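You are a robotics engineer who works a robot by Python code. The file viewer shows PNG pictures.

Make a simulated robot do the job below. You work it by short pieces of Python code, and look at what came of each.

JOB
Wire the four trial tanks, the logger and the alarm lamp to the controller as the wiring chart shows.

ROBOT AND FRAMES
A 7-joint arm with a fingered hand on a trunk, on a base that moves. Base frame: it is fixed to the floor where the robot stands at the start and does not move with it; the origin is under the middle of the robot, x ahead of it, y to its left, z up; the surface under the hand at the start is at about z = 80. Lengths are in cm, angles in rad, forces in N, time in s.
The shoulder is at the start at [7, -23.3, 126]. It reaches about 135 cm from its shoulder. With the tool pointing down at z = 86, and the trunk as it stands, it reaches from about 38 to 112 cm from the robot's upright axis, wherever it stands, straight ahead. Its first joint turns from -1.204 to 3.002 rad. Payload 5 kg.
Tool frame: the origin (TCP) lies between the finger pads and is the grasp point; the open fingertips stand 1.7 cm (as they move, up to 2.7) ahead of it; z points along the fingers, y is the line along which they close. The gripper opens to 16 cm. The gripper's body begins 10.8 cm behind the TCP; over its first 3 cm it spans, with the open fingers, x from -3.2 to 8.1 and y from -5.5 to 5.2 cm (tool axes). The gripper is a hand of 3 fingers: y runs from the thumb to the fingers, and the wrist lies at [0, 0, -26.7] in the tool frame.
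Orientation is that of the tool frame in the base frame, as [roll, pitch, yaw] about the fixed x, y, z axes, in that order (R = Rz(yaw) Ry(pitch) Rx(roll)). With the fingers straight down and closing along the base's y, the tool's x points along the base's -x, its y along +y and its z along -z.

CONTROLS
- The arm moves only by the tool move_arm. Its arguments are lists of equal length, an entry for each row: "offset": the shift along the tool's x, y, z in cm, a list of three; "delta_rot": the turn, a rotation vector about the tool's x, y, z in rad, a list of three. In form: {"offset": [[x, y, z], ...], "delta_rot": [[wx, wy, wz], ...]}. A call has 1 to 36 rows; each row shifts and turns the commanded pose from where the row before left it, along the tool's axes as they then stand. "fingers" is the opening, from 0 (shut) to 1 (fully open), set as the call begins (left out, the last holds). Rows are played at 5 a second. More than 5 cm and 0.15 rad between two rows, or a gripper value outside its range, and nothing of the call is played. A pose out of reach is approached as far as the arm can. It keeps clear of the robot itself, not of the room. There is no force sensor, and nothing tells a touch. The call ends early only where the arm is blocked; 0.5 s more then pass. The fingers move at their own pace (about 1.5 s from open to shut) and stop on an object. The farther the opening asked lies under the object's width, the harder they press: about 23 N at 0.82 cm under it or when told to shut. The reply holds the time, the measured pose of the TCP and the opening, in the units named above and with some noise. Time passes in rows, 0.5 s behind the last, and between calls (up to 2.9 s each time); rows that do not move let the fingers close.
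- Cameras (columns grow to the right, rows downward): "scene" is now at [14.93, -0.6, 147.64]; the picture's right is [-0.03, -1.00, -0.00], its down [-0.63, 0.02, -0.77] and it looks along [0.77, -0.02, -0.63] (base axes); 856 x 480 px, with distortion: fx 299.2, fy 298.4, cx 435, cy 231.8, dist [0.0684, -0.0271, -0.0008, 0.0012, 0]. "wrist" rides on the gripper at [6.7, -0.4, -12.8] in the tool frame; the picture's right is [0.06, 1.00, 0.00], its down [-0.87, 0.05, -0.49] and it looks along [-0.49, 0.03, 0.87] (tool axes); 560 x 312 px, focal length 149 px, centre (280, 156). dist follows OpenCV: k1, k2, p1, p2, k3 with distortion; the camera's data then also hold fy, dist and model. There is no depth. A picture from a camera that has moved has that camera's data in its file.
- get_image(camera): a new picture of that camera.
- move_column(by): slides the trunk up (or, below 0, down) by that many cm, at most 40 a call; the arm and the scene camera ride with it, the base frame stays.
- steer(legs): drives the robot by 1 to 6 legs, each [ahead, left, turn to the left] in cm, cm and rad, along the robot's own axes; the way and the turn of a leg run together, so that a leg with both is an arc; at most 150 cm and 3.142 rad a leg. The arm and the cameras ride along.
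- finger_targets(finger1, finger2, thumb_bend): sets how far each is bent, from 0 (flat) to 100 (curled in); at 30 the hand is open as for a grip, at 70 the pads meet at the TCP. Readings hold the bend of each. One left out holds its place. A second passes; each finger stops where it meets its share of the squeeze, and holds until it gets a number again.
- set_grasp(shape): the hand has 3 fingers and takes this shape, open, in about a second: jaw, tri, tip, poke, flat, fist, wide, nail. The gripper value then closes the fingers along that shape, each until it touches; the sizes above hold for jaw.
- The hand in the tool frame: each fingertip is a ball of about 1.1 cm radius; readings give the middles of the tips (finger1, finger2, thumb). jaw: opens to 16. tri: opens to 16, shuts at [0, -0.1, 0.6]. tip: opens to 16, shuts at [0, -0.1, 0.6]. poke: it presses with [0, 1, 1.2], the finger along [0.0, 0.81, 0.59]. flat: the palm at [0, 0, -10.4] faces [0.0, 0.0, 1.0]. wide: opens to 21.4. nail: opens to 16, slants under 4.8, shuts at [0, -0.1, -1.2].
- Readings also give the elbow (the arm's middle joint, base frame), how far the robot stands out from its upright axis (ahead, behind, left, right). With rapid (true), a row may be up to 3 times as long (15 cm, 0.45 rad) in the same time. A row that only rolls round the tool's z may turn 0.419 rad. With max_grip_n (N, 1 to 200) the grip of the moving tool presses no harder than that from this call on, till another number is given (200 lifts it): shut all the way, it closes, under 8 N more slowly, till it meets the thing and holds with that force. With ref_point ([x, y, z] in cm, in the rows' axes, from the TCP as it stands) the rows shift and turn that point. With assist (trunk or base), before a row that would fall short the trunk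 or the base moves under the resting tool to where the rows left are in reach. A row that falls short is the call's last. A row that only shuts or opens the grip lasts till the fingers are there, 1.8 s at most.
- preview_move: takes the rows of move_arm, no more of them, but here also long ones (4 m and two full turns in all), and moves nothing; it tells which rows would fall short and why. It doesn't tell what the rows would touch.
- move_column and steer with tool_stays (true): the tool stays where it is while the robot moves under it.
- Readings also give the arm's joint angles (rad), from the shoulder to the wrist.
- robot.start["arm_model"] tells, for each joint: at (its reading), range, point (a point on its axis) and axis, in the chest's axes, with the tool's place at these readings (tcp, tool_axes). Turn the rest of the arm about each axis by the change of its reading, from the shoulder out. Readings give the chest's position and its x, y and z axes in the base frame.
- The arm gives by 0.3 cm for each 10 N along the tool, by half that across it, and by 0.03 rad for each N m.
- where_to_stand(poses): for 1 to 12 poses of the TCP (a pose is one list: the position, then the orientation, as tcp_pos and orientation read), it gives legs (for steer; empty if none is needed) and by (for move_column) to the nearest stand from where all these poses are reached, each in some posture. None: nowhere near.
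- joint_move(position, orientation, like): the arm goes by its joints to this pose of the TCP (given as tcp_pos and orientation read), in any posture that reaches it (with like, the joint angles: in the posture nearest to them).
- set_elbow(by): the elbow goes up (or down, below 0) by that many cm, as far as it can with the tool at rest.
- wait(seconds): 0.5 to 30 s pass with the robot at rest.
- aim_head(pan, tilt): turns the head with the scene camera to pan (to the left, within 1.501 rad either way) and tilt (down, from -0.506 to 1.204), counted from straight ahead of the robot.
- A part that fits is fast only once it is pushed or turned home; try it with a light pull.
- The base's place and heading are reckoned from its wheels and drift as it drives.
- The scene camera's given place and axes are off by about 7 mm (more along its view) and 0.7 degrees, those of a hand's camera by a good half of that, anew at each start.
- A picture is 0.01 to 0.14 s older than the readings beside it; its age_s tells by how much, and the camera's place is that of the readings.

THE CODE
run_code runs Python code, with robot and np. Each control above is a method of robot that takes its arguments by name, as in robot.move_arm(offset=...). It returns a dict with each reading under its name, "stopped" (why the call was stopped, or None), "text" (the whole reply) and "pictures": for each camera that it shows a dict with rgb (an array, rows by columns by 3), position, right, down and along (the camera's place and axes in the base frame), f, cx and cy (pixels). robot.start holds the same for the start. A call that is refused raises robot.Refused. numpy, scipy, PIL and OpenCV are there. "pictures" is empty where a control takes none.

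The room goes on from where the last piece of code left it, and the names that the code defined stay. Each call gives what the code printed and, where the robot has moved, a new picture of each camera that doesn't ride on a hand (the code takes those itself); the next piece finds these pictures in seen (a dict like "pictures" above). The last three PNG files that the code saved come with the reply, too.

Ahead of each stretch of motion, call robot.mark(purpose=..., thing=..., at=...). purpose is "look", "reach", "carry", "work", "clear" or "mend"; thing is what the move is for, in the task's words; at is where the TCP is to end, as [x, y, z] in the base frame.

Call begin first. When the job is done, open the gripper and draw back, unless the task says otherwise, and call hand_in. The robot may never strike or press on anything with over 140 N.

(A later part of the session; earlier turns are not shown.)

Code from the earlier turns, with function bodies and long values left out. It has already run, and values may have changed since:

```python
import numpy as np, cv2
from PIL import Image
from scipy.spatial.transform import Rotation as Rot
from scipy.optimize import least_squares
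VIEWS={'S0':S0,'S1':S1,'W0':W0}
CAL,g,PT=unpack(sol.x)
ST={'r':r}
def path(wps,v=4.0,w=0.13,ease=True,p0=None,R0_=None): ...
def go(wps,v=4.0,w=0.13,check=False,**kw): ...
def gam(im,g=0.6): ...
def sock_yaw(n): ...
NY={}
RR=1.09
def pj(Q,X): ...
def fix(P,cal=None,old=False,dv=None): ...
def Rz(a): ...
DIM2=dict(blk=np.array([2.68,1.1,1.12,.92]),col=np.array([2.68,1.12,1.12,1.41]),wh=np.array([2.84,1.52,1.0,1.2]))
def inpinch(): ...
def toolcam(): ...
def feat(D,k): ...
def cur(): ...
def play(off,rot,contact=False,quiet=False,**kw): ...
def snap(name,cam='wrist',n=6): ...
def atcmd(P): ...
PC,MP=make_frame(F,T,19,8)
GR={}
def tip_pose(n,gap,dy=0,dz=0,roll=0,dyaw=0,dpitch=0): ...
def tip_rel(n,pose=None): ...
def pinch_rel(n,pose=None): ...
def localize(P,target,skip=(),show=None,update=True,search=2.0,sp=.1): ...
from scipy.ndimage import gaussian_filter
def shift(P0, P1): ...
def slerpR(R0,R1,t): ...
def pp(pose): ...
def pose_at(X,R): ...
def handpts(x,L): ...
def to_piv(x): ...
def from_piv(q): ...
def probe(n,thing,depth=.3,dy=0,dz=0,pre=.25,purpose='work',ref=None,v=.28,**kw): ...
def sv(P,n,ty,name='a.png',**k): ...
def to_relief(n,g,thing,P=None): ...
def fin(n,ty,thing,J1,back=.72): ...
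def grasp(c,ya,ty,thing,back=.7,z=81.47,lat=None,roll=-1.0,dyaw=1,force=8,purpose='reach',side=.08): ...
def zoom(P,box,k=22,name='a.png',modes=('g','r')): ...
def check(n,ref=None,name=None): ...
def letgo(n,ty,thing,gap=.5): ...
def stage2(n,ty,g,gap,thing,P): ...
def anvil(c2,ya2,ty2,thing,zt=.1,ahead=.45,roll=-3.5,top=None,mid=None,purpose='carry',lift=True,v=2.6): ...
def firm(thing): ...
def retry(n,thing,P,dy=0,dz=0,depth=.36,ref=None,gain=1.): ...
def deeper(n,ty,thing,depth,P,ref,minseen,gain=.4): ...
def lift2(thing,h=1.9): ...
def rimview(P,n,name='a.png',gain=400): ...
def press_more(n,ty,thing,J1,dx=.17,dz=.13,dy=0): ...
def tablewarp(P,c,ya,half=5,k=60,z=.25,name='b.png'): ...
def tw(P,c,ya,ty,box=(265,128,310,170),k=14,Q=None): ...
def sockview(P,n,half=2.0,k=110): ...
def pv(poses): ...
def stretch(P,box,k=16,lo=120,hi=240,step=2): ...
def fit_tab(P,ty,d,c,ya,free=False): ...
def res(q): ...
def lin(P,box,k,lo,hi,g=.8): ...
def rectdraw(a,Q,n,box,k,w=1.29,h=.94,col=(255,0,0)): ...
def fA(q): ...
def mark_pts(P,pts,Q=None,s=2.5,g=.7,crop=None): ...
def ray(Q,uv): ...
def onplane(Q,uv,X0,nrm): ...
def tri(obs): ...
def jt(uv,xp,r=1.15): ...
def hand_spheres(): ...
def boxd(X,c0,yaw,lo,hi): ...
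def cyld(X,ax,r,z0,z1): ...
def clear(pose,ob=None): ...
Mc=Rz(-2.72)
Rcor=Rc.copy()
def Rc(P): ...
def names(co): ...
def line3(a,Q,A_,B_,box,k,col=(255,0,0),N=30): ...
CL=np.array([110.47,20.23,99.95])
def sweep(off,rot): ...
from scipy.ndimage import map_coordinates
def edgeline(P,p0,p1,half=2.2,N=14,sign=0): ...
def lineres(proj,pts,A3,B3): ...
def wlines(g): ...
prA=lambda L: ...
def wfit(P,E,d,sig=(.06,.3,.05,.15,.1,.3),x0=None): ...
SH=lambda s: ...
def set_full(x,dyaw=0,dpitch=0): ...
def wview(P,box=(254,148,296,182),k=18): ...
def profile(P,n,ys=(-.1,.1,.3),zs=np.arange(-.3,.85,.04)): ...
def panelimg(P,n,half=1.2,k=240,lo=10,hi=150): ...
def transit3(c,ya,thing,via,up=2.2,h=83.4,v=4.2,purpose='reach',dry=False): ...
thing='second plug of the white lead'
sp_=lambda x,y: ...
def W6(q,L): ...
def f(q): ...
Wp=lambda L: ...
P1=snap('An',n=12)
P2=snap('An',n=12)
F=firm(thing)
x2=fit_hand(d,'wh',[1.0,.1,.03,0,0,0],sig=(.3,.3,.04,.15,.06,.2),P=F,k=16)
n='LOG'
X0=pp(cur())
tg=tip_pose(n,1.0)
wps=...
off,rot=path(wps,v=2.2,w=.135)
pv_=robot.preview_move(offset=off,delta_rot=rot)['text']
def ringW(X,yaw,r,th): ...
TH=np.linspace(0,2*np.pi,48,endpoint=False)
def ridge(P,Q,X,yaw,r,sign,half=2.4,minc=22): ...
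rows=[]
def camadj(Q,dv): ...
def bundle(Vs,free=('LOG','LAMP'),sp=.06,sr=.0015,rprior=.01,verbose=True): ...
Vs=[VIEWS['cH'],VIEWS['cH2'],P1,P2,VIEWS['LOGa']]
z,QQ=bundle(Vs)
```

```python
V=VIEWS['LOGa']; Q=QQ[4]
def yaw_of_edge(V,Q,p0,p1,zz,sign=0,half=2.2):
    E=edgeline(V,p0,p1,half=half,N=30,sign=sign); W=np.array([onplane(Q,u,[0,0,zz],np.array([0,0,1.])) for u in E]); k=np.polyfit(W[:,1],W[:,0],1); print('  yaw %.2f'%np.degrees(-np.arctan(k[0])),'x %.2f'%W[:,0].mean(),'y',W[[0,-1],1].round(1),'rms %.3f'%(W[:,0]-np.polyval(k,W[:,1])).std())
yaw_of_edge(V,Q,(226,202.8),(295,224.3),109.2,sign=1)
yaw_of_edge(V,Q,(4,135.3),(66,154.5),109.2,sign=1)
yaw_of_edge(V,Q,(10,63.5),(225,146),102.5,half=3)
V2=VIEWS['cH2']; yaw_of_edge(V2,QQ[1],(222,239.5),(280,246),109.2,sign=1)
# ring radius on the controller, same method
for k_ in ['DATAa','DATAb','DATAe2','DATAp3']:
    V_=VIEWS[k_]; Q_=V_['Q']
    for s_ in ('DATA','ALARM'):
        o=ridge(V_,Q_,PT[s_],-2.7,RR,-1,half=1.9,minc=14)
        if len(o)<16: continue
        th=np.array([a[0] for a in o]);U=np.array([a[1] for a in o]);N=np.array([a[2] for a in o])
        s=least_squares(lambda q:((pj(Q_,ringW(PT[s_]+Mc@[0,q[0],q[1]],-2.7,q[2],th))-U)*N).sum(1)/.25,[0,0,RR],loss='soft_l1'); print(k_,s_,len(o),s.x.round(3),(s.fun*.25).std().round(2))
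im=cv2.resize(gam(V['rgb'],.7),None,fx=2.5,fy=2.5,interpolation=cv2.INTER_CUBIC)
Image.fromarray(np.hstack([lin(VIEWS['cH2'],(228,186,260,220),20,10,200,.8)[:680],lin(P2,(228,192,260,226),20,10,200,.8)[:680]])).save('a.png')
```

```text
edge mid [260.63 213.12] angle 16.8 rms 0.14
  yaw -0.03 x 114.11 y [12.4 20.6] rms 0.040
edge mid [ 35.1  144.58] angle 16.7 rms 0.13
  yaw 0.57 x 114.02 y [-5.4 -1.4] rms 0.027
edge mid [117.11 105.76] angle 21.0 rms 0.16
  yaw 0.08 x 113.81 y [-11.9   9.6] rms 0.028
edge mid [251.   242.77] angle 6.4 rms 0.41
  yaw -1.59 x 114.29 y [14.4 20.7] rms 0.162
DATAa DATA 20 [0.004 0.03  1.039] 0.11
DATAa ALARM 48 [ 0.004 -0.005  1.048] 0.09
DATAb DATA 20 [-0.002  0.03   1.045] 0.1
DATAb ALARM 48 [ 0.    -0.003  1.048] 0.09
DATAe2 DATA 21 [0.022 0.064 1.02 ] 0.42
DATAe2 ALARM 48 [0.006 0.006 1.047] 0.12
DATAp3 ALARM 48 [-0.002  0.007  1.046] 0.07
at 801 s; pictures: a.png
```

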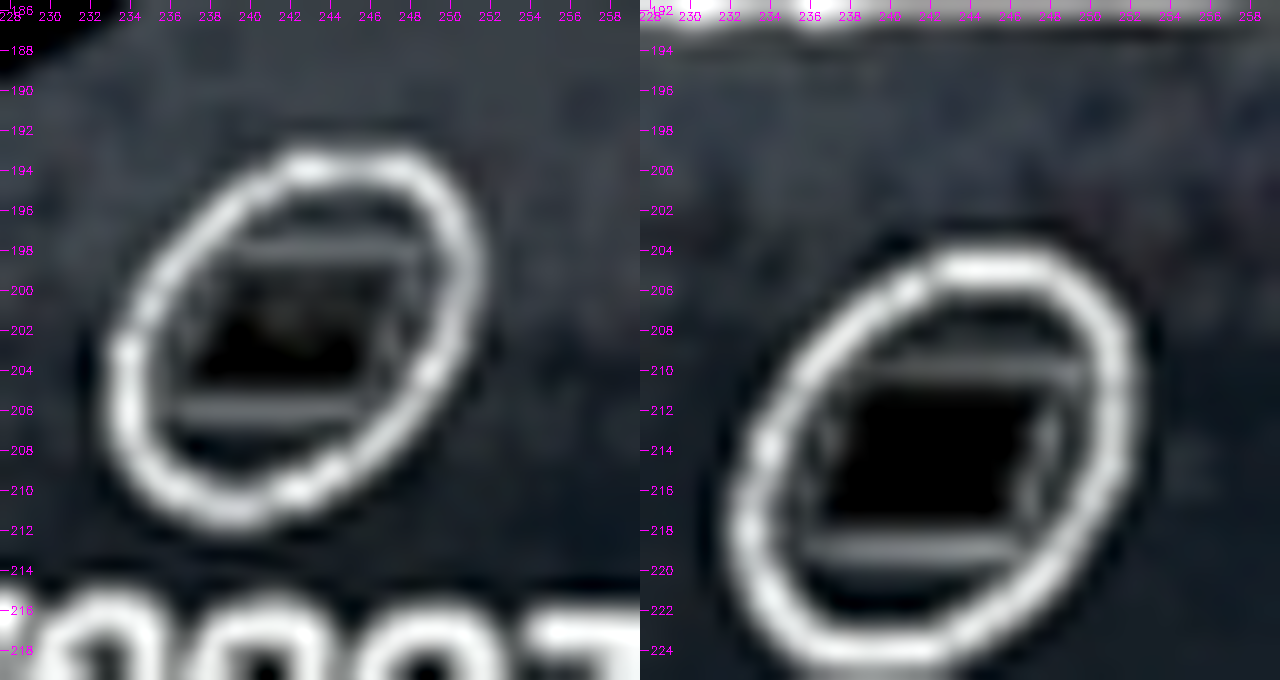

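```python
RR0=RR; RR=1.047
z,QQ=bundle(Vs,sp=.1)
PT['LOG']=z[:3].copy(); PT['LAMP']=z[3:6].copy(); NY['LOG']=0.; NY['LAMP']=0.
def loc2(P,names,sp=.12,sr=.002,half=2.2,upd=0,Q0=None):
    Q0=fix(atcmd(P)); Qi=Q0
    for it in range(2):
        obs=[]
        for s_ in names:
            sg=1 if s_ in('LOG','LAMP') else -1; yw=np.degrees(sock_yaw(s_)); o=ridge(P,Qi,PT[s_],yw,RR,sg,half=half if it==0 else 1.3,minc=22 if sg>0 else 14)
            if len(o)>=10: obs.append((s_,ringW(PT[s_],yw,RR,np.array([a[0] for a in o])),np.array([a[1] for a in o]),np.array([a[2] for a in o]),.2 if s_==names[0] else .45))
        p,R=P['cmd']; X0=pp((p,R))
        def cam(dv):
            Rr=Rot.from_rotvec(dv[3:]).as_matrix(); return camadj(Q0,np.r_[dv[:3]+(Rr-np.eye(3))@(np.array(Q0['position'])-X0),dv[3:]])
        e=lambda dv:[((pj(cam(dv),W)-U)*N).sum(1) for s_,W,U,N,sg in obs]
        s=least_squares(lambda dv:np.concatenate([a/o[4]/np.sqrt(max(len(a)/12,1)) for a,o in zip(e(dv),obs)]+[dv[:3]/sp,dv[3:]/sr]),np.zeros(6),loss='soft_l1',f_scale=.5); Qi=cam(s.x)
    Rr=Rot.from_rotvec(s.x[3:]).as_matrix(); P['Q']=Qi; P['true']=pose_at(X0+s.x[:3],Rr@R)
    print('rings',[(o[0],len(a),round(float(np.median(abs(a))),2)) for a,o in zip(e(s.x),obs)],'seen-cmd',s.x[:3].round(2),np.degrees(s.x[3:]).round(1))
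    if upd: ST['cmd']=(cur()[0]+upd*(P['true'][0]-p),cur()[1])
    return P['true']
P=snap('LOGa',n=24); loc2(P,['LOG','LAMP','ALARM','DATA'])
E={'front':edgeline(P,(266,171.3),(275,175.0),sign=-1),'right':edgeline(P,(278.5,173.6),(288.5,163.8),sign=-1),'left':edgeline(P,(270,163.3),(275,157.2),sign=1,half=1.6),'rear':edgeline(P,(277.5,156.5),(288,160.8),sign=1,half=1.5)}
Image.fromarray(np.hstack([lin(P,(254,150,294,190),19,10,250,1.),lin(P,(254,166,280,192),29,10,130,.9)[:760]][:1]+[cv2.resize(lin(P,(254,166,280,192),29,10,130,.9),(760,760))])).save('a.png')
print(GR['x'][:3],np.degrees(GR['x'][3:]))
```

```text
LOG [113.65  15.6  105.31] [0.03 0.02 0.02] LAMP [113.68  -6.49 105.23] [0.04 0.06 0.03] yaw 0.1±0.5 r 1.045±0.005
[(0, 'LOG', 48, 0.14), (0, 'LAMP', 33, 0.48), (0, 'DATA', 26, 0.34), (0, 'ALARM', 29, 0.77), (1, 'LOG', 48, 0.12), (1, 'LAMP', 26, 0.18), (1, 'DATA', 29, 0.17), (1, 'ALARM', 23, 0.21), (2, 'LOG', 48, 0.11), (2, 'LAMP', 23, 0.43), (2, 'DATA', 28, 0.19), (2, 'ALARM', 25, 0.42), (3, 'LOG', 48, 0.12), (3, 'LAMP', 28, 0.41), (3, 'DATA', 28, 0.21), (3, 'ALARM', 23, 0.19), (4, 'LOG', 28, 0.12), (4, 'LAMP', 47, 0.21), (4, 'DATA', 30, 0.19), (4, 'ALARM', 48, 0.22)]
[[ 0.13  0.06  0.03  0.07  0.04 -0.02]
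 [ 0.09  0.11  0.   -0.05  0.    0.02]
 [ 0.04  0.14  0.07  0.06 -0.01 -0.1 ]
 [ 0.19  0.11  0.05  0.09 -0.04 -0.13]
 [-0.02  0.17  0.13  0.06 -0.03 -0.04]]
rings [('LOG', 30, 0.1), ('LAMP', 47, 0.11), ('ALARM', 48, 0.08), ('DATA', 30, 0.12)] seen-cmd [-0.07  0.09  0.01] [ 0.1  0.1 -0. ]
edge mid [270.5  173.16] angle 22.5 rms 0.09
edge mid [283.54 168.74] angle -45.4 rms 0.59
edge mid [272.56 160.3 ] angle -52.0 rms 0.20
edge mid [282.76 158.62] angle 21.3 rms 0.22
[1.053 0.247 0.047] [-3.698  1.77  -1.166]
at 804 s; pictures: a.png
```

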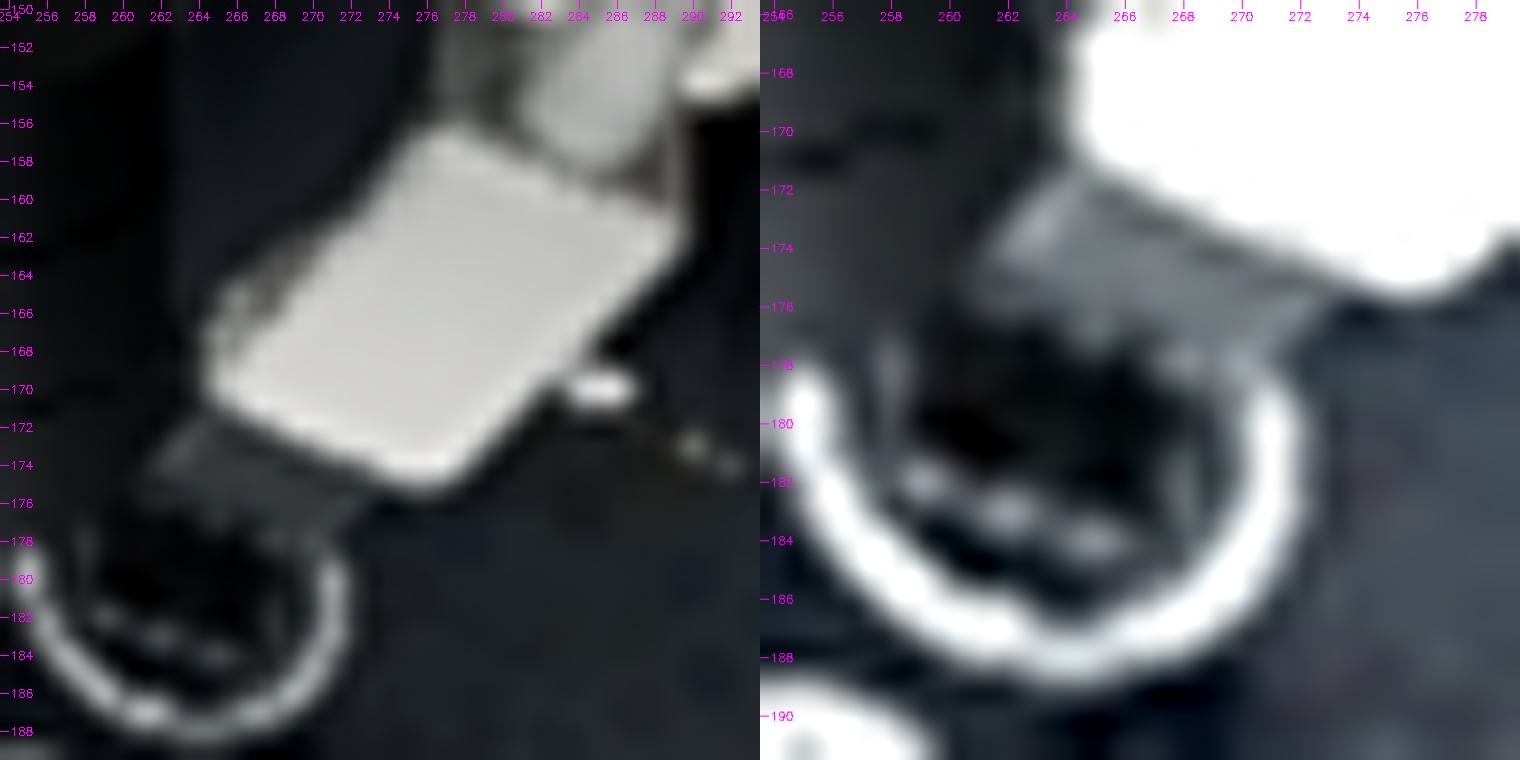

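```python
E['right']=np.vstack([edgeline(P,(278.5,173.6),(281.0,171.1),sign=1,N=6,half=1.5),edgeline(P,(285.3,166.3),(288.5,163.4),sign=1,N=7,half=1.5)])
x0=x2.copy(); x0[2]=-.06
xa=wfit(P,E,{(1,1,1):(276.3,175.4),(1,-1,1):(264.3,170.5)},x0=x0,sig=(.1,.3,.05,.15,.05,.3))
def backp(x,uv,zz):
    R=MP@Rot.from_euler('ZYX',[x[3],-x[4],x[5]]).as_matrix(); o=PC+MP@x[:3]; X=onplane(toolcam(),uv,o+R@[0,0,zz],R[:,2]); return ((X-o)@R).round(2)
for u in [(261.3,174.7),(264.3,171.2),(270.3,178.3),(272.7,175.9)]: print(u,backp(xa,u,.41))
print('on anvil',[backp(x2,u,.41).tolist() for u in [(262.0,175.5),(269.9,179.3)]])
xb=wfit(P,E,{SH(-1):(261.3,174.7),SH(1):(270.3,178.3)},x0=x0,sig=(.1,.3,.05,.15,.05,.3))
Image.fromarray(np.hstack([P['fitim'][:640],cv2.resize(panelimg(P,n),(640,640))])).save('a.png')
for x_ in (xa,xb): set_full(x_); print(tip_rel(n,P['true']))
```

```text
edge mid [278.69 171.29] angle -45.0 rms 0.00
edge mid [285.9  163.75] angle -42.9 rms 0.01
in hand [ 0.96  0.14 -0.01] [-5.4  7.  -9. ] piv change [-0.09 -0.08 -0.03] sd [0.05 0.03 0.04] [0.8 0.6 1.2] corner res [-0.5 -0.5 -0.4  0.4]
(261.3, 174.7) [ 2.24 -0.66  0.41]
(264.3, 171.2) [ 1.51 -0.65  0.41]
(270.3, 178.3) [2.37 0.59 0.41]
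(272.7, 175.9) [1.83 0.61 0.41]
on anvil [[2.48, -0.55, 0.41], [2.57, 0.55, 0.41]]
in hand [0.95 0.13 0.  ] [-6.2  7.2 -9.2] piv change [-0.09 -0.08 -0.03] sd [0.05 0.03 0.04] [0.7 0.6 1.2] corner res [ 0.4  0.5 -0.5 -0.5]
tip in pinch [ 3.47 -0.09  0.3 ]
(array([-1.24, -0.17,  0.03]), array([-6.6,  6.9, -7.7]))
tip in pinch [ 3.46 -0.14  0.32]
(array([-1.25, -0.22,  0.05]), array([-7.4,  7.1, -7.9]))
at 804 s; pictures: a.png
```

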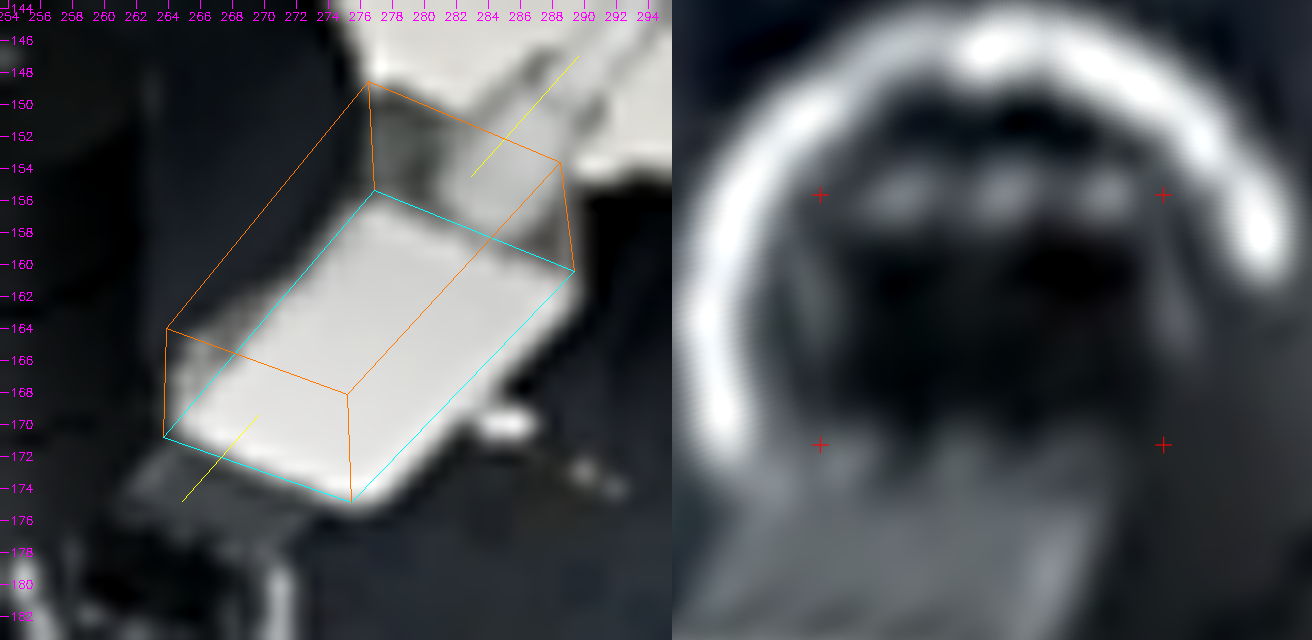

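```python
E['right']=np.vstack([edgeline(P,(278.5,173.6),(280.6,171.5),sign=-1,N=6,half=1.3),edgeline(P,(285.3,166.3),(288.5,163.4),sign=-1,N=7,half=1.3)])
xa=wfit(P,E,{(1,1,1):(276.3,175.4),(1,-1,1):(264.3,170.5)},x0=x0,sig=(.1,.3,.05,.15,.05,.3))
for u in [(261.3,174.7),(264.3,171.2),(270.3,178.3),(272.7,175.9)]: print(u,backp(xa,u,.41))
xb=wfit(P,E,{SH(-1):(261.3,174.7),SH(1):(270.3,178.3)},x0=x0,sig=(.1,.3,.05,.15,.05,.3))
for x_ in (xa,xb): set_full(x_); print(tip_rel(n,P['true']))
# the same measurement on the first plug just before it went in
Vb=VIEWS['DATAb']; Vc=VIEWS['DATAc']
Image.fromarray(np.hstack([P['fitim'][:640],lin(Vb,(252,146,294,186),16,10,250,1.)])).save('a.png')
Image.fromarray(np.hstack([lin(F,(254,146,294,186),16,10,230,.8),lin(P,(254,146,294,186),16,10,230,.8)])).save('b.png')
print(pinch_rel('DATA',Vb['true']),pinch_rel('DATA',Vc['true']),Rot.from_matrix(Mc.T@Vc['true'][1]@MP).as_euler('ZYX',degrees=True))
```

```text
edge mid [279.54 172.54] angle -45.4 rms 0.02
edge mid [287.03 164.99] angle -45.0 rms 0.01
in hand [0.92 0.27 0.02] [-4.7  6.5 -1.2] piv change [-0.12  0.03  0.01] sd [0.05 0.03 0.04] [0.8 0.6 1.4] corner res [0.2 0.4 0.3 0. ]
(261.3, 174.7) [ 2.35 -0.72  0.41]
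(264.3, 171.2) [ 1.61 -0.71  0.41]
(270.3, 178.3) [2.3  0.44 0.41]
(272.7, 175.9) [1.75 0.46 0.41]
in hand [0.92 0.26 0.03] [-6.3  6.8 -1. ] piv change [-0.13  0.04  0.01] sd [0.05 0.03 0.04] [0.7 0.6 1.5] corner res [1.1 0.1 0.  0.2]
tip in pinch [3.44 0.07 0.31]
(array([-1.26, -0.01,  0.04]), array([-5.9,  6.4,  0.1]))
tip in pinch [ 3.42 -0.02  0.33]
(array([-1.28, -0.09,  0.06]), array([-7.5,  6.6,  0.3]))
[-3.06 -0.13 -0.04] [-1.37 -0.37  0.01] [4.039 0.243 8.7  ]
at 804 s; pictures: a.png, b.png
```

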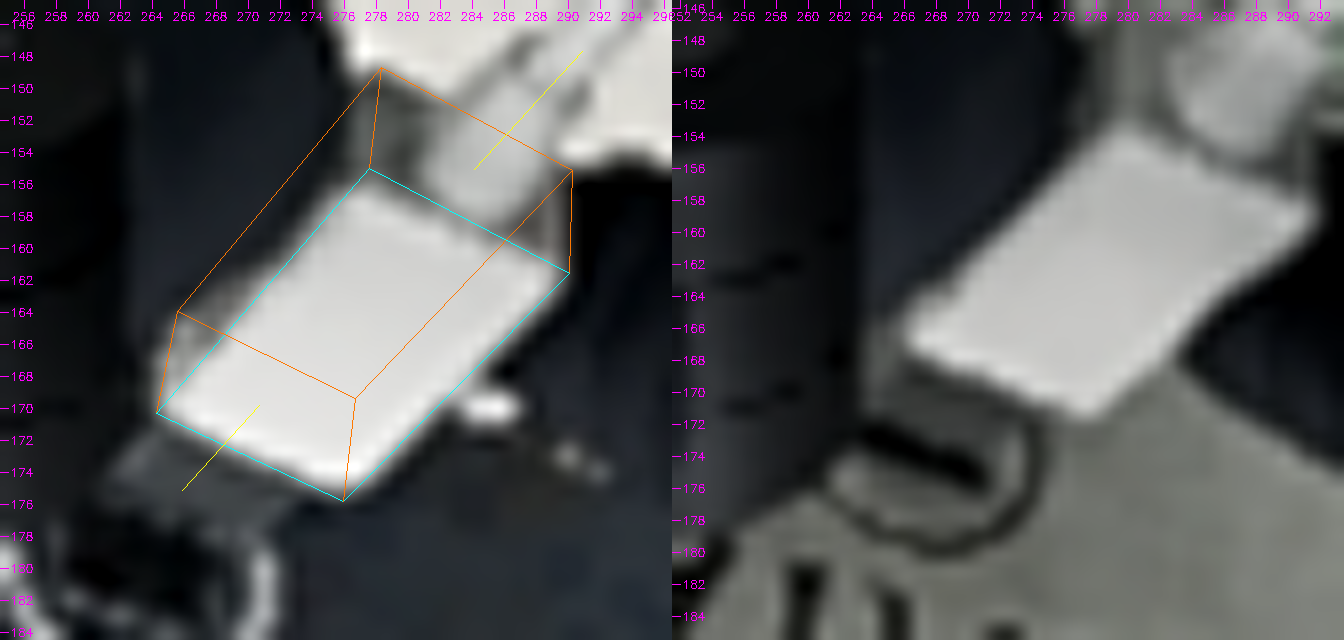

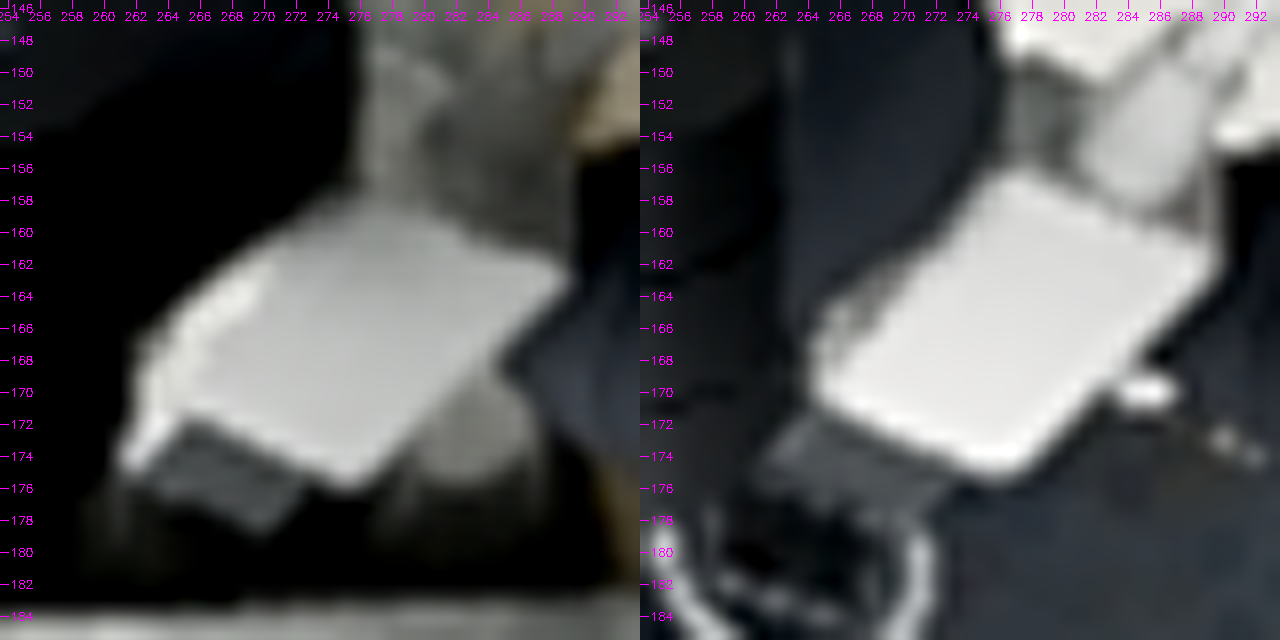

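```python
for V_ in (P1,P2,F): loc2(V_,['LOG','DATA','ALARM','LAMP'],sp=.2); print(pp(V_['true']).round(2),'cmd',pp(V_['cmd']).round(2))
# height of the controller's top, from its front edge in the panel plane
def edge_z(V_,ys):
    Q_=V_['Q']; u=pj(Q_,np.array([CL+Mc@[0,y_,0] for y_ in ys])); E_=edgeline(V_,u[0],u[1],half=3,N=24); W=np.array([onplane(Q_,e_,PT['DATA'],Mc[:,0]) for e_ in E_]); print('   top z %.2f +- %.2f'%(np.median(W[:,2]),W[:,2].std()))
for k_ in ['DATAb','DATAe2']: loc2(VIEWS[k_],['ALARM','DATA']); edge_z(VIEWS[k_],(-17,-27)); edge_z(VIEWS[k_],(-2,-5))
edge_z(P,(-10,-27)); edge_z(P2,(-10,-22)); edge_z(VIEWS['cH2'],(-10,-22))
def tip_from(V_,uL,uR,ztop):
    W=np.array([onplane(V_['Q'],u,[0,0,ztop],np.array([0,0,1.])) for u in (uL,uR)]); p,R=V_['true']; return ((W-pp((p,R)))@(R@MP)).round(2)
print('F ',tip_from(F,(262.0,175.5),(269.9,179.3),100.86).tolist())
print('F body',tip_from(F,(263.8,170.5),(275.8,176.4),100.95).tolist(),tip_from(F,(275.3,157.3),(289.6,162.6),100.95).tolist())
print('P1',tip_from(P1,(263.5,173.2),(271.2,177.0),100.86).tolist())
Image.fromarray(np.hstack([lin(V_,(256,166,280,184),26,10,150,.9) for V_ in (F,P)])).save('a.png')
Image.fromarray(np.hstack([lin(V_,(256,166,280,184),26,10,150,.9) for V_ in (P2,VIEWS['cH2'])])).save('b.png')
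```

```text
rings [('LOG', 48, 0.06), ('DATA', 28, 0.06), ('ALARM', 21, 0.17), ('LAMP', 40, 0.1)] seen-cmd [0.07 0.08 0.3 ] [ 0.1  0.1 -0. ]
[110.62  20.02 100.8 ] cmd [110.55  19.94 100.5 ]
rings [('LOG', 48, 0.06), ('DATA', 28, 0.13), ('ALARM', 27, 0.16), ('LAMP', 39, 0.12)] seen-cmd [0.05 0.14 0.23] [ 0.1  0.1 -0. ]
[110.57  19.95 100.5 ] cmd [110.52  19.81 100.27]
rings [('LOG', 48, 0.07), ('DATA', 28, 0.16), ('ALARM', 32, 0.15), ('LAMP', 42, 0.12)] seen-cmd [-0.    0.09  0.18] [ 0.2  0.1 -0. ]
[110.51  19.9  100.48] cmd [110.52  19.81 100.3 ]
rings [('ALARM', 48, 0.09), ('DATA', 20, 0.1)] seen-cmd [-0.01 -0.01 -0.01] [-0.1  0.   0. ]
edge mid [ 54.75 150.05] angle -167.2 rms 1.17
   top z 99.87 +- 0.15
edge mid [298.95 211.05] angle -164.9 rms 0.07
   top z 99.66 +- 0.01
rings [('ALARM', 48, 0.08), ('DATA', 21, 0.11)] seen-cmd [ 0.04 -0.06 -0.08] [-0.1  0.   0. ]
edge mid [ 42.63 139.77] angle -166.3 rms 1.16
   top z 99.88 +- 0.13
edge mid [307.2  208.87] angle -164.6 rms 0.07
   top z 99.66 +- 0.01
edge mid [158.26  73.75] angle -153.6 rms 0.43
   top z 99.67 +- 0.10
edge mid [174.45 161.04] angle 174.2 rms 1.11
   top z 99.71 +- 0.22
edge mid [178.42 154.46] angle 173.6 rms 0.46
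   top z 99.76 +- 0.11
F  [[3.71, -0.41, 0.39], [3.82, 0.69, 0.4]]
F body [[2.52, -0.6, 0.48], [2.69, 0.99, 0.49]] [[-0.26, -0.41, 0.47], [-0.4, 1.15, 0.48]]
P1 [[3.62, -0.32, 0.06], [3.74, 0.76, 0.07]]
at 804 s; pictures: a.png, b.png
```

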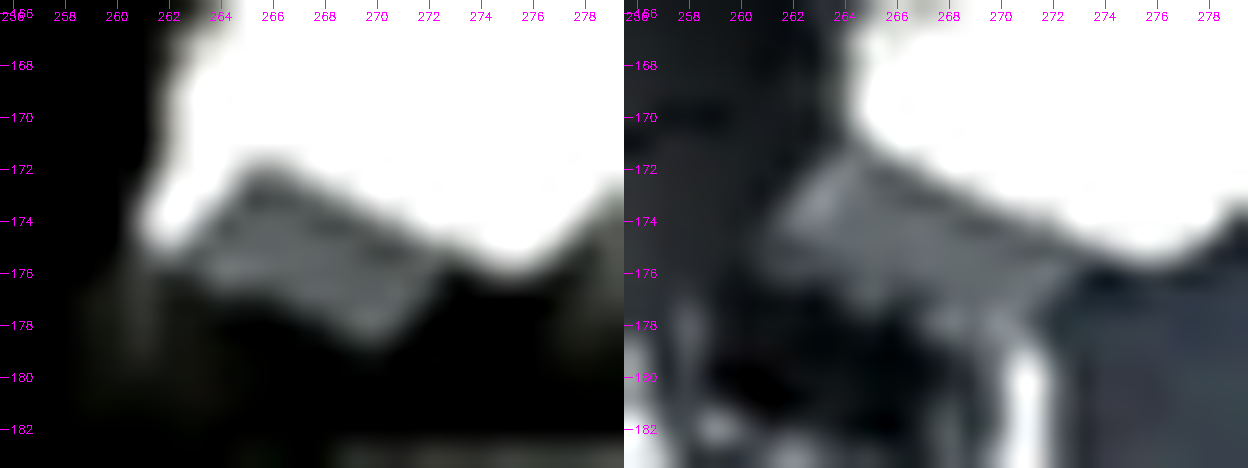

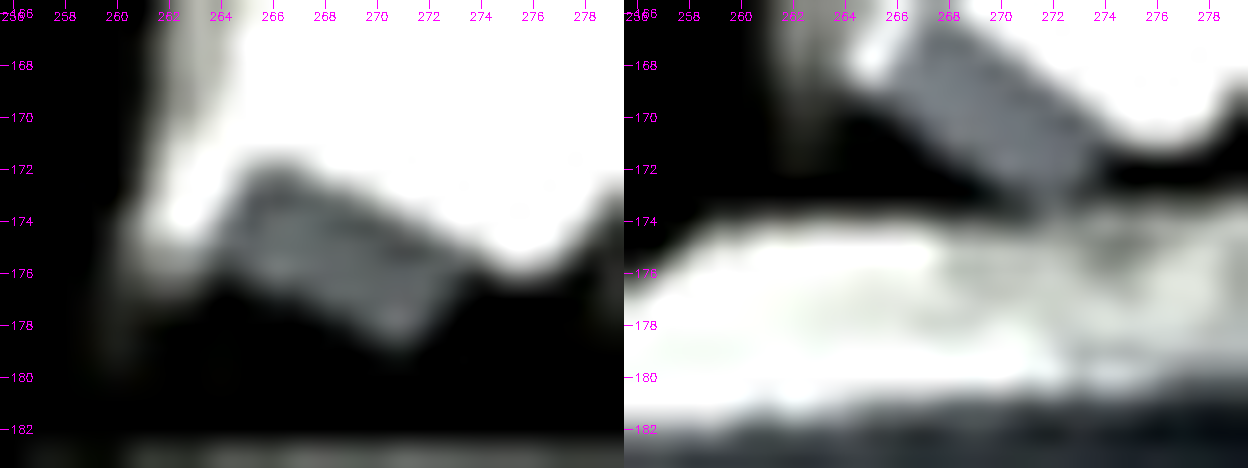

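```python
Vb=VIEWS['DATAb']; Vc=VIEWS['DATAc']; Ve=VIEWS['DATAe2']; V3=VIEWS['DATAp3']
for V_ in (Vb,Vc,Ve,V3): loc2(V_,['ALARM','DATA'],sp=.2); print(pinch_rel('DATA',V_['true']),Rot.from_matrix(Mc.T@V_['true'][1]@MP).as_euler('ZYX',degrees=True).round(1),((np.array(V_['r']['fingertips'])-PC)@MP).round(2).tolist())
Eb={'front':edgeline(Vb,(267.5,167.9),(276.5,171.6),sign=-1,half=1.5),'right':edgeline(Vb,(284.5,165.3),(290.5,160.2),sign=-1,half=1.5),'left':edgeline(Vb,(272.5,160.5),(277.5,155.0),sign=1,half=1.6),'rear':edgeline(Vb,(281,153.7),(290.5,157.8),sign=1,half=1.5)}
xq=wfit(Vb,Eb,{(1,1,1):(277.8,172.0),(1,-1,1):(266.0,167.2)},x0=np.array([.5,.3,0,-.1,0,-.12]),sig=(.3,.3,.05,.15,.1,.3))
p,R=Vb['true']; print('DATAb tip',((p+R@handpts(xq,[[2.54,0,0]])[0]-PT['DATA'])@Mc).round(2),'pitch/roll',Rot.from_matrix(Mc.T@R@MP@Rot.from_euler('ZYX',[xq[3],-xq[4],xq[5]]).as_matrix()).as_euler('ZYX',degrees=True).round(1))
Image.fromarray(np.hstack([lin(V_,(254,146,296,186),12,10,250,1.) for V_ in (Vb,Vc,Ve)])).save('a.png')
Image.fromarray(np.hstack([lin(V_,(254,136,296,176),14,10,250,1.) for V_ in (V3,)]+[lin(P,(250,84,286,120),16,10,250,1.)[:560]])).save('b.png')
```

```text
rings [('ALARM', 48, 0.09), ('DATA', 20, 0.1)] seen-cmd [-0.01 -0.01 -0.01] [-0.1  0.   0. ]
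[-3.06 -0.14 -0.06] [ 5.3 -0.3  7.2] [[-3.55, 1.75, 0.53], [0.16, 1.74, -0.15], [-0.26, -1.42, 0.02]]
rings [('ALARM', 48, 0.07), ('DATA', 14, 0.1)] seen-cmd [-0.18  0.01 -0.05] [-0.1  0.   0. ]
[-2.01 -0.21 -0.12] [ 5.4 -0.3  7.2] [[-3.59, 1.68, 0.54], [0.1, 1.82, -0.11], [-0.35, -1.2, 0.02]]
rings [('ALARM', 48, 0.08), ('DATA', 21, 0.12)] seen-cmd [ 0.05 -0.06 -0.08] [-0.1  0.   0. ]
[-1.78 -0.27 -0.15] [ 5.4 -0.3  7.2] [[-3.59, 1.68, 0.54], [-0.25, 2.53, -0.19], [-0.08, -1.81, 0.0]]
rings [('ALARM', 48, 0.05), ('DATA', 14, 0.08)] seen-cmd [ 0.1  -0.07 -0.13] [ 0.1  0.  -0.1]
[-3.88  0.03 -0.28] [ 9.9 -0.  -4.9] [[-3.59, 1.68, 0.54], [-0.06, 2.22, -0.09], [-0.08, -1.74, 0.05]]
edge mid [272.06 169.61] angle 20.5 rms 0.10
edge mid [287.64 162.91] angle -36.6 rms 0.09
edge mid [274.64 157.42] angle -45.7 rms 0.03
edge mid [285.62 156.04] angle 21.9 rms 0.20
in hand [0.29 0.17 0.02] [-6.9  3.  -6.1] piv change [-0.21 -0.14  0.01] sd [0.05 0.03 0.05] [1.  0.6 1.2] corner res [ 0.  -0.  -0.1 -0.1]
DATAb tip [-0.25 -0.03  0.1 ] pitch/roll [-1.9 -2.4  1.1]
at 804 s; pictures: a.png, b.png
```

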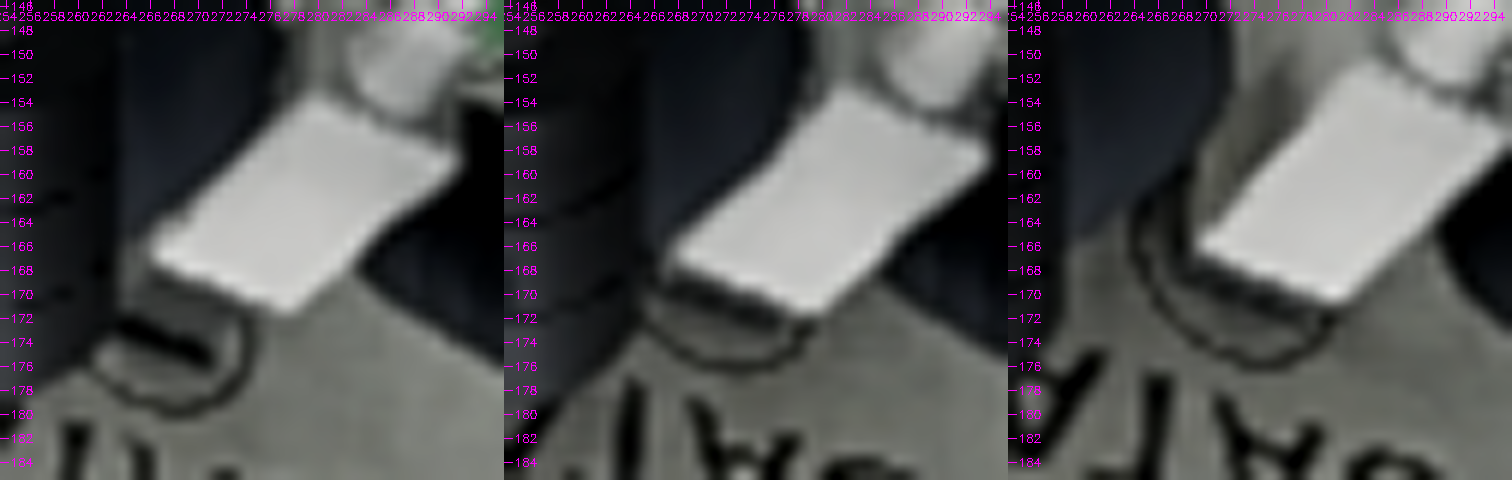

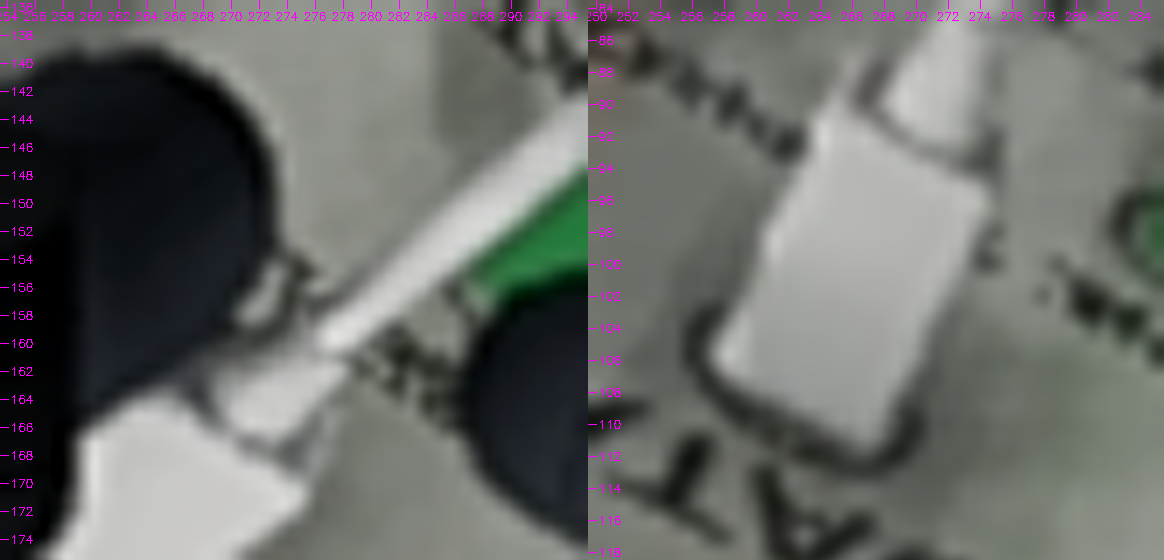

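```python
Eb['right']=edgeline(Vb,(279.5,170.5),(282.5,167.5),sign=-1,half=1.3,N=7)
Ec={'front':edgeline(Vc,(269.3,167.8),(278.3,171.6),sign=-1,half=1.3),'right':edgeline(Vc,(281,170.8),(284,167.8),sign=-1,half=1.3,N=7),'left':edgeline(Vc,(276.5,158.5),(280.3,153.8),sign=1,half=1.6),'rear':edgeline(Vc,(283,152.8),(292,157.0),sign=1,half=1.5)}
Ee={'front':edgeline(Ve,(270.5,166.5),(280.3,170.6),sign=-1,half=1.3),'right':edgeline(Ve,(283,169.3),(288,164.3),sign=-1,half=1.3,N=9),'left':edgeline(Ve,(271,163),(280,153),sign=1,half=1.6),'rear':edgeline(Ve,(283.5,150.8),(294,155.8),sign=1,half=1.5)}
for nm_,V_,E_,cs_,x0_ in (('b',Vb,Eb,{(1,1,1):(277.8,172.0),(1,-1,1):(266.0,167.2)},xq),('c',Vc,Ec,{(1,1,1):(279.8,172.2),(1,-1,1):(267.6,167.0)},xq),('e',Ve,Ee,{(1,1,1):(281.6,171.0),(1,-1,1):(269.2,165.8)},xq),('now',P,E,{(1,1,1):(276.3,175.4),(1,-1,1):(264.3,170.5)},xa)):
    x_=wfit(V_,E_,cs_,x0=x0_,sig=(2,2,2,.3,.3,.3)); s_='LOG' if nm_=='now' else 'DATA'; M_=Rz(np.degrees(sock_yaw(s_))); p,R=V_['true']
    print('  ',nm_,'front centre rel socket',((p+R@handpts(x_,[[1.39,0,0]])[0]-PT[s_])@M_).round(2),Rot.from_matrix(M_.T@R@MP@Rot.from_euler('ZYX',[x_[3],-x_[4],x_[5]]).as_matrix()).as_euler('ZYX',degrees=True).round(1))
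```

```text
edge mid [280.94 168.94] angle -38.5 rms 0.02
edge mid [273.79 169.73] angle 21.9 rms 0.08
edge mid [282.45 169.25] angle -41.4 rms 0.02
edge mid [278.24 156.02] angle -44.2 rms 0.11
edge mid [287.35 155.22] angle 22.2 rms 0.14
edge mid [275.29 168.81] angle 21.2 rms 0.10
edge mid [285.53 166.83] angle -41.9 rms 0.06
edge mid [275.86 158.33] angle -49.6 rms 0.16
edge mid [288.79 153.21] angle 27.2 rms 0.29
in hand [0.13 0.11 0.16] [-6.5  2.4 -7.4] piv change [-0.16 -0.08  0.14] sd [0.36 0.15 0.32] [0.9 1.7 1.5] corner res [ 0.1 -0.1 -0.2  0.1]
   b front centre rel socket [-1.55 -0.07  0.16] [-1.4 -1.9 -0.2]
in hand [-0.1   0.26  0.23] [-7.8  4.  -8.1] piv change [-0.39  0.03  0.23] sd [0.37 0.17 0.34] [0.8 1.9 1.5] corner res [-0.2 -0.2 -0.1  0.3]
   c front centre rel socket [-0.74 -0.06  0.22] [-2.8 -3.3 -0.9]
in hand [-0.13  0.38  0.02] [-6.4  6.6 -5.7] piv change [-0.43  0.15  0.03] sd [0.27 0.12 0.26] [0.9 1.6 1.7] corner res [-0.4  0.3 -0.   0.4]
   e front centre rel socket [-0.56  0.04  0.06] [-1.8 -6.   1.5]
in hand [0.27 0.05 0.55] [-4.5  3.8 -4.5] piv change [-0.66 -0.27  0.61] sd [0.23 0.1  0.2 ] [0.8 1.1 1.7] corner res [ 0.3  0.2 -0.2  0.2]
   now front centre rel socket [-3.05 -0.1   0.37] [-5.7 -3.7 -3.2]
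at 804 s; pictures: none, as the robot has not moved
```

```python
Vh=VIEWS['cH2']; loc2(Vh,['LOG','DATA','ALARM','LAMP'],sp=.2)
E1=edgeline(P,(43,24),(67,70),half=3,N=24); E2=edgeline(Vh,(123,165),(140,178),half=3,N=14)
def plane(Q,E_):
    Dd=np.array([ray(Q,u)[1] for u in E_]); nn=np.linalg.svd(Dd)[2][2]; return nn,nn@np.array(Q['position'])
def tang(Q,E_):
    Dd=np.array([ray(Q,u)[1] for u in E_])@Mc; o=(np.array(Q['position'])-CL)@Mc; sl=np.median(Dd[:,2]/Dd[:,1]); return sl,o[2]-sl*o[1]
(s1,b1),(s2,b2)=tang(P['Q'],E1),tang(Vh['Q'],E2); yy=(b2-b1)/(s1-s2); print('slopes',s1,s2,'right top edge y',yy,'z',CL[2]+s1*yy+b1)
Image.fromarray(np.hstack([lin(P,(30,8,90,80),10,10,250,1.),lin(Vh,(110,140,170,212),10,10,250,1.)])).save('a.png')
Image.fromarray(np.hstack([lin(Vb,(285,190,345,240),12,10,250,1.),lin(P,(280,110,330,160),12,10,250,1.)])).save('b.png')
```

```text
rings [('LOG', 48, 0.1), ('DATA', 29, 0.08), ('ALARM', 22, 0.18), ('LAMP', 34, 0.09)] seen-cmd [0.08 0.05 0.05] [-0.   0.  -0.1]
edge mid [53.68 47.69] angle 60.6 rms 0.08
edge mid [131.96 170.9 ] angle 33.5 rms 0.08
slopes 0.7294761227822231 0.3521814082817456 right top edge y -29.68930781169975 z 100.03129441054145
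at 804 s; pictures: a.png, b.png
```

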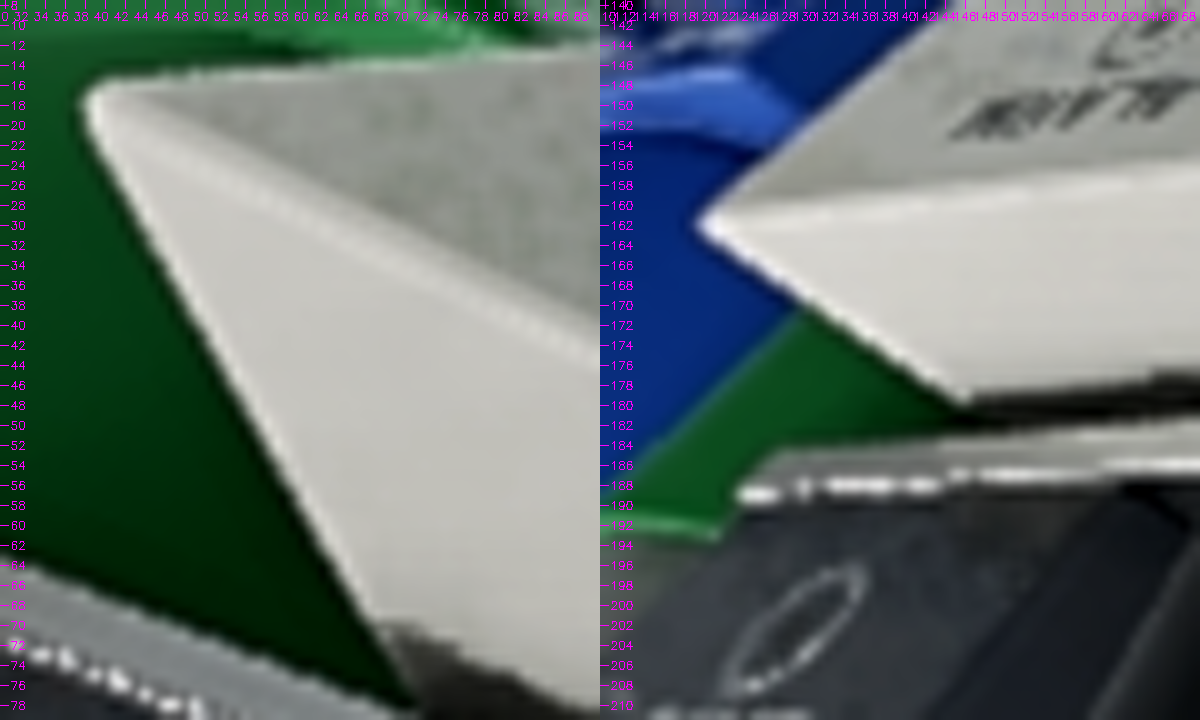

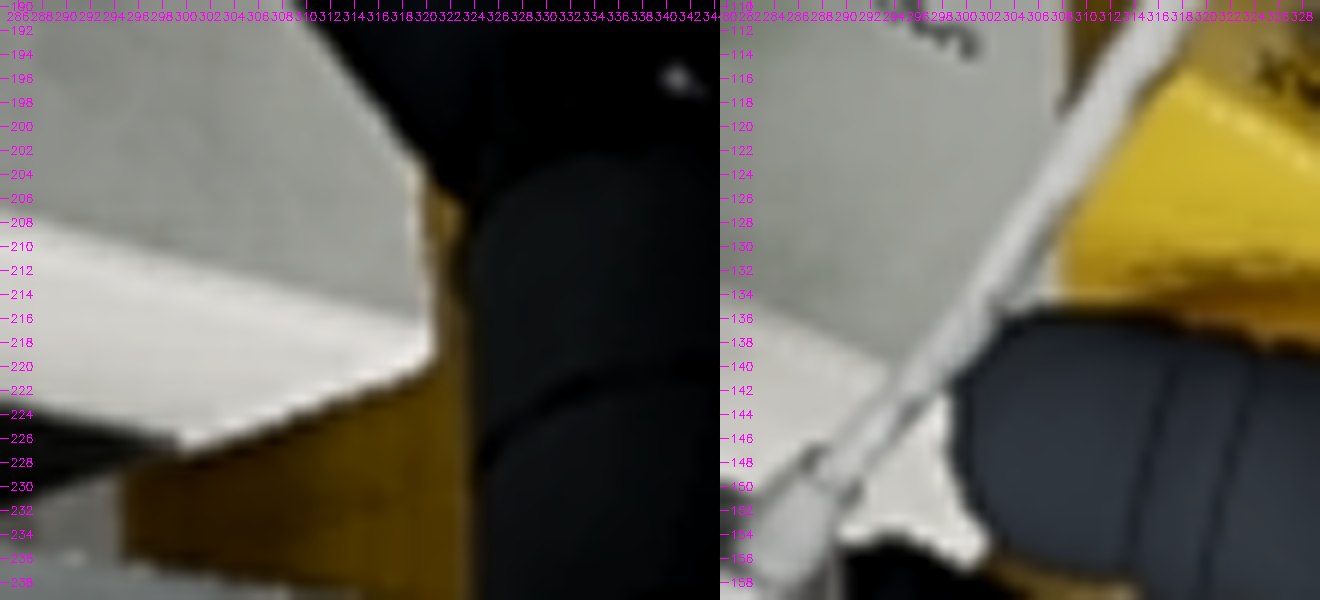

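```python
def set_tip(uv,zt,ang,top=.40,ty='wh'):
    Rp=Rot.from_euler('ZYX',[ang[0],-ang[1],ang[2]],degrees=True).as_matrix()
    X=onplane(toolcam(),uv,PC+MP@[0,0,zt+top],MP[:,2]); tp=(X-PC)@MP-top*Rp[:,2]
    set_full(np.r_[tp-Rp@feat(DIM2[ty],'t'),np.radians(ang)]); print('centre',GR['x'][:3].round(2))
set_tip((266.3,176.7),.17,(-3.5,1.5,-2))
ST['cmd']=(cur()[0]+.8*(P['true'][0]-cur()[0]),cur()[1]); print(tip_rel(n))
tg=tip_pose(n,.3); robot.mark(purpose='carry',thing=thing,at=tg[0].round(1).tolist())
go([tip_pose(n,.75),tg+(.3,)],v=.4,w=.05,contact=True)
Pb=snap('LOGb',n=24); loc2(Pb,['LOG','LAMP','ALARM','DATA']); print(tip_rel(n,Pb['true']),inpinch().tolist()); shift(P,Pb)
Image.fromarray(np.hstack([lin(Pb,(254,164,280,190),26,10,130,.9),cv2.resize(panelimg(Pb,n),(676,676))])).save('a.png')
Image.fromarray(np.hstack([lin(V_,(254,146,294,186),16,10,230,.8) for V_ in (P,Pb)])).save('b.png')
```

```text
tip in pinch [3.36 0.04 0.17]
centre [0.82 0.2  0.1 ]
(array([-1.33, -0.04, -0.1 ]), array([-4.6,  1.5, -0.8]))
t 805.4 meas-cmd [ 0.01  0.02 -0.1 ] [ 0.  0. -0.] tcp [109.23  14.93 105.55] tips [[1.55, 2.89, -1.12], [-1.49, 1.76, 0.74], [0.03, -1.24, 0.54]] w 3.1 
rings [('LOG', 25, 0.07), ('LAMP', 27, 0.11), ('ALARM', 48, 0.08), ('DATA', 30, 0.17)] seen-cmd [-0.06 -0.01 -0.02] [ 0.2 -0.  -0.1]
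(array([-0.36, -0.02, -0.02]), array([-0.1,  0. ,  0.2])) [[-3.59, 1.68, 0.54], [0.08, 1.84, -0.15], [-0.19, -1.51, -0.04]]
plug shift px [-0.125 -0.125] match 0.99
at 809 s; pictures: scene, a.png, b.png
```

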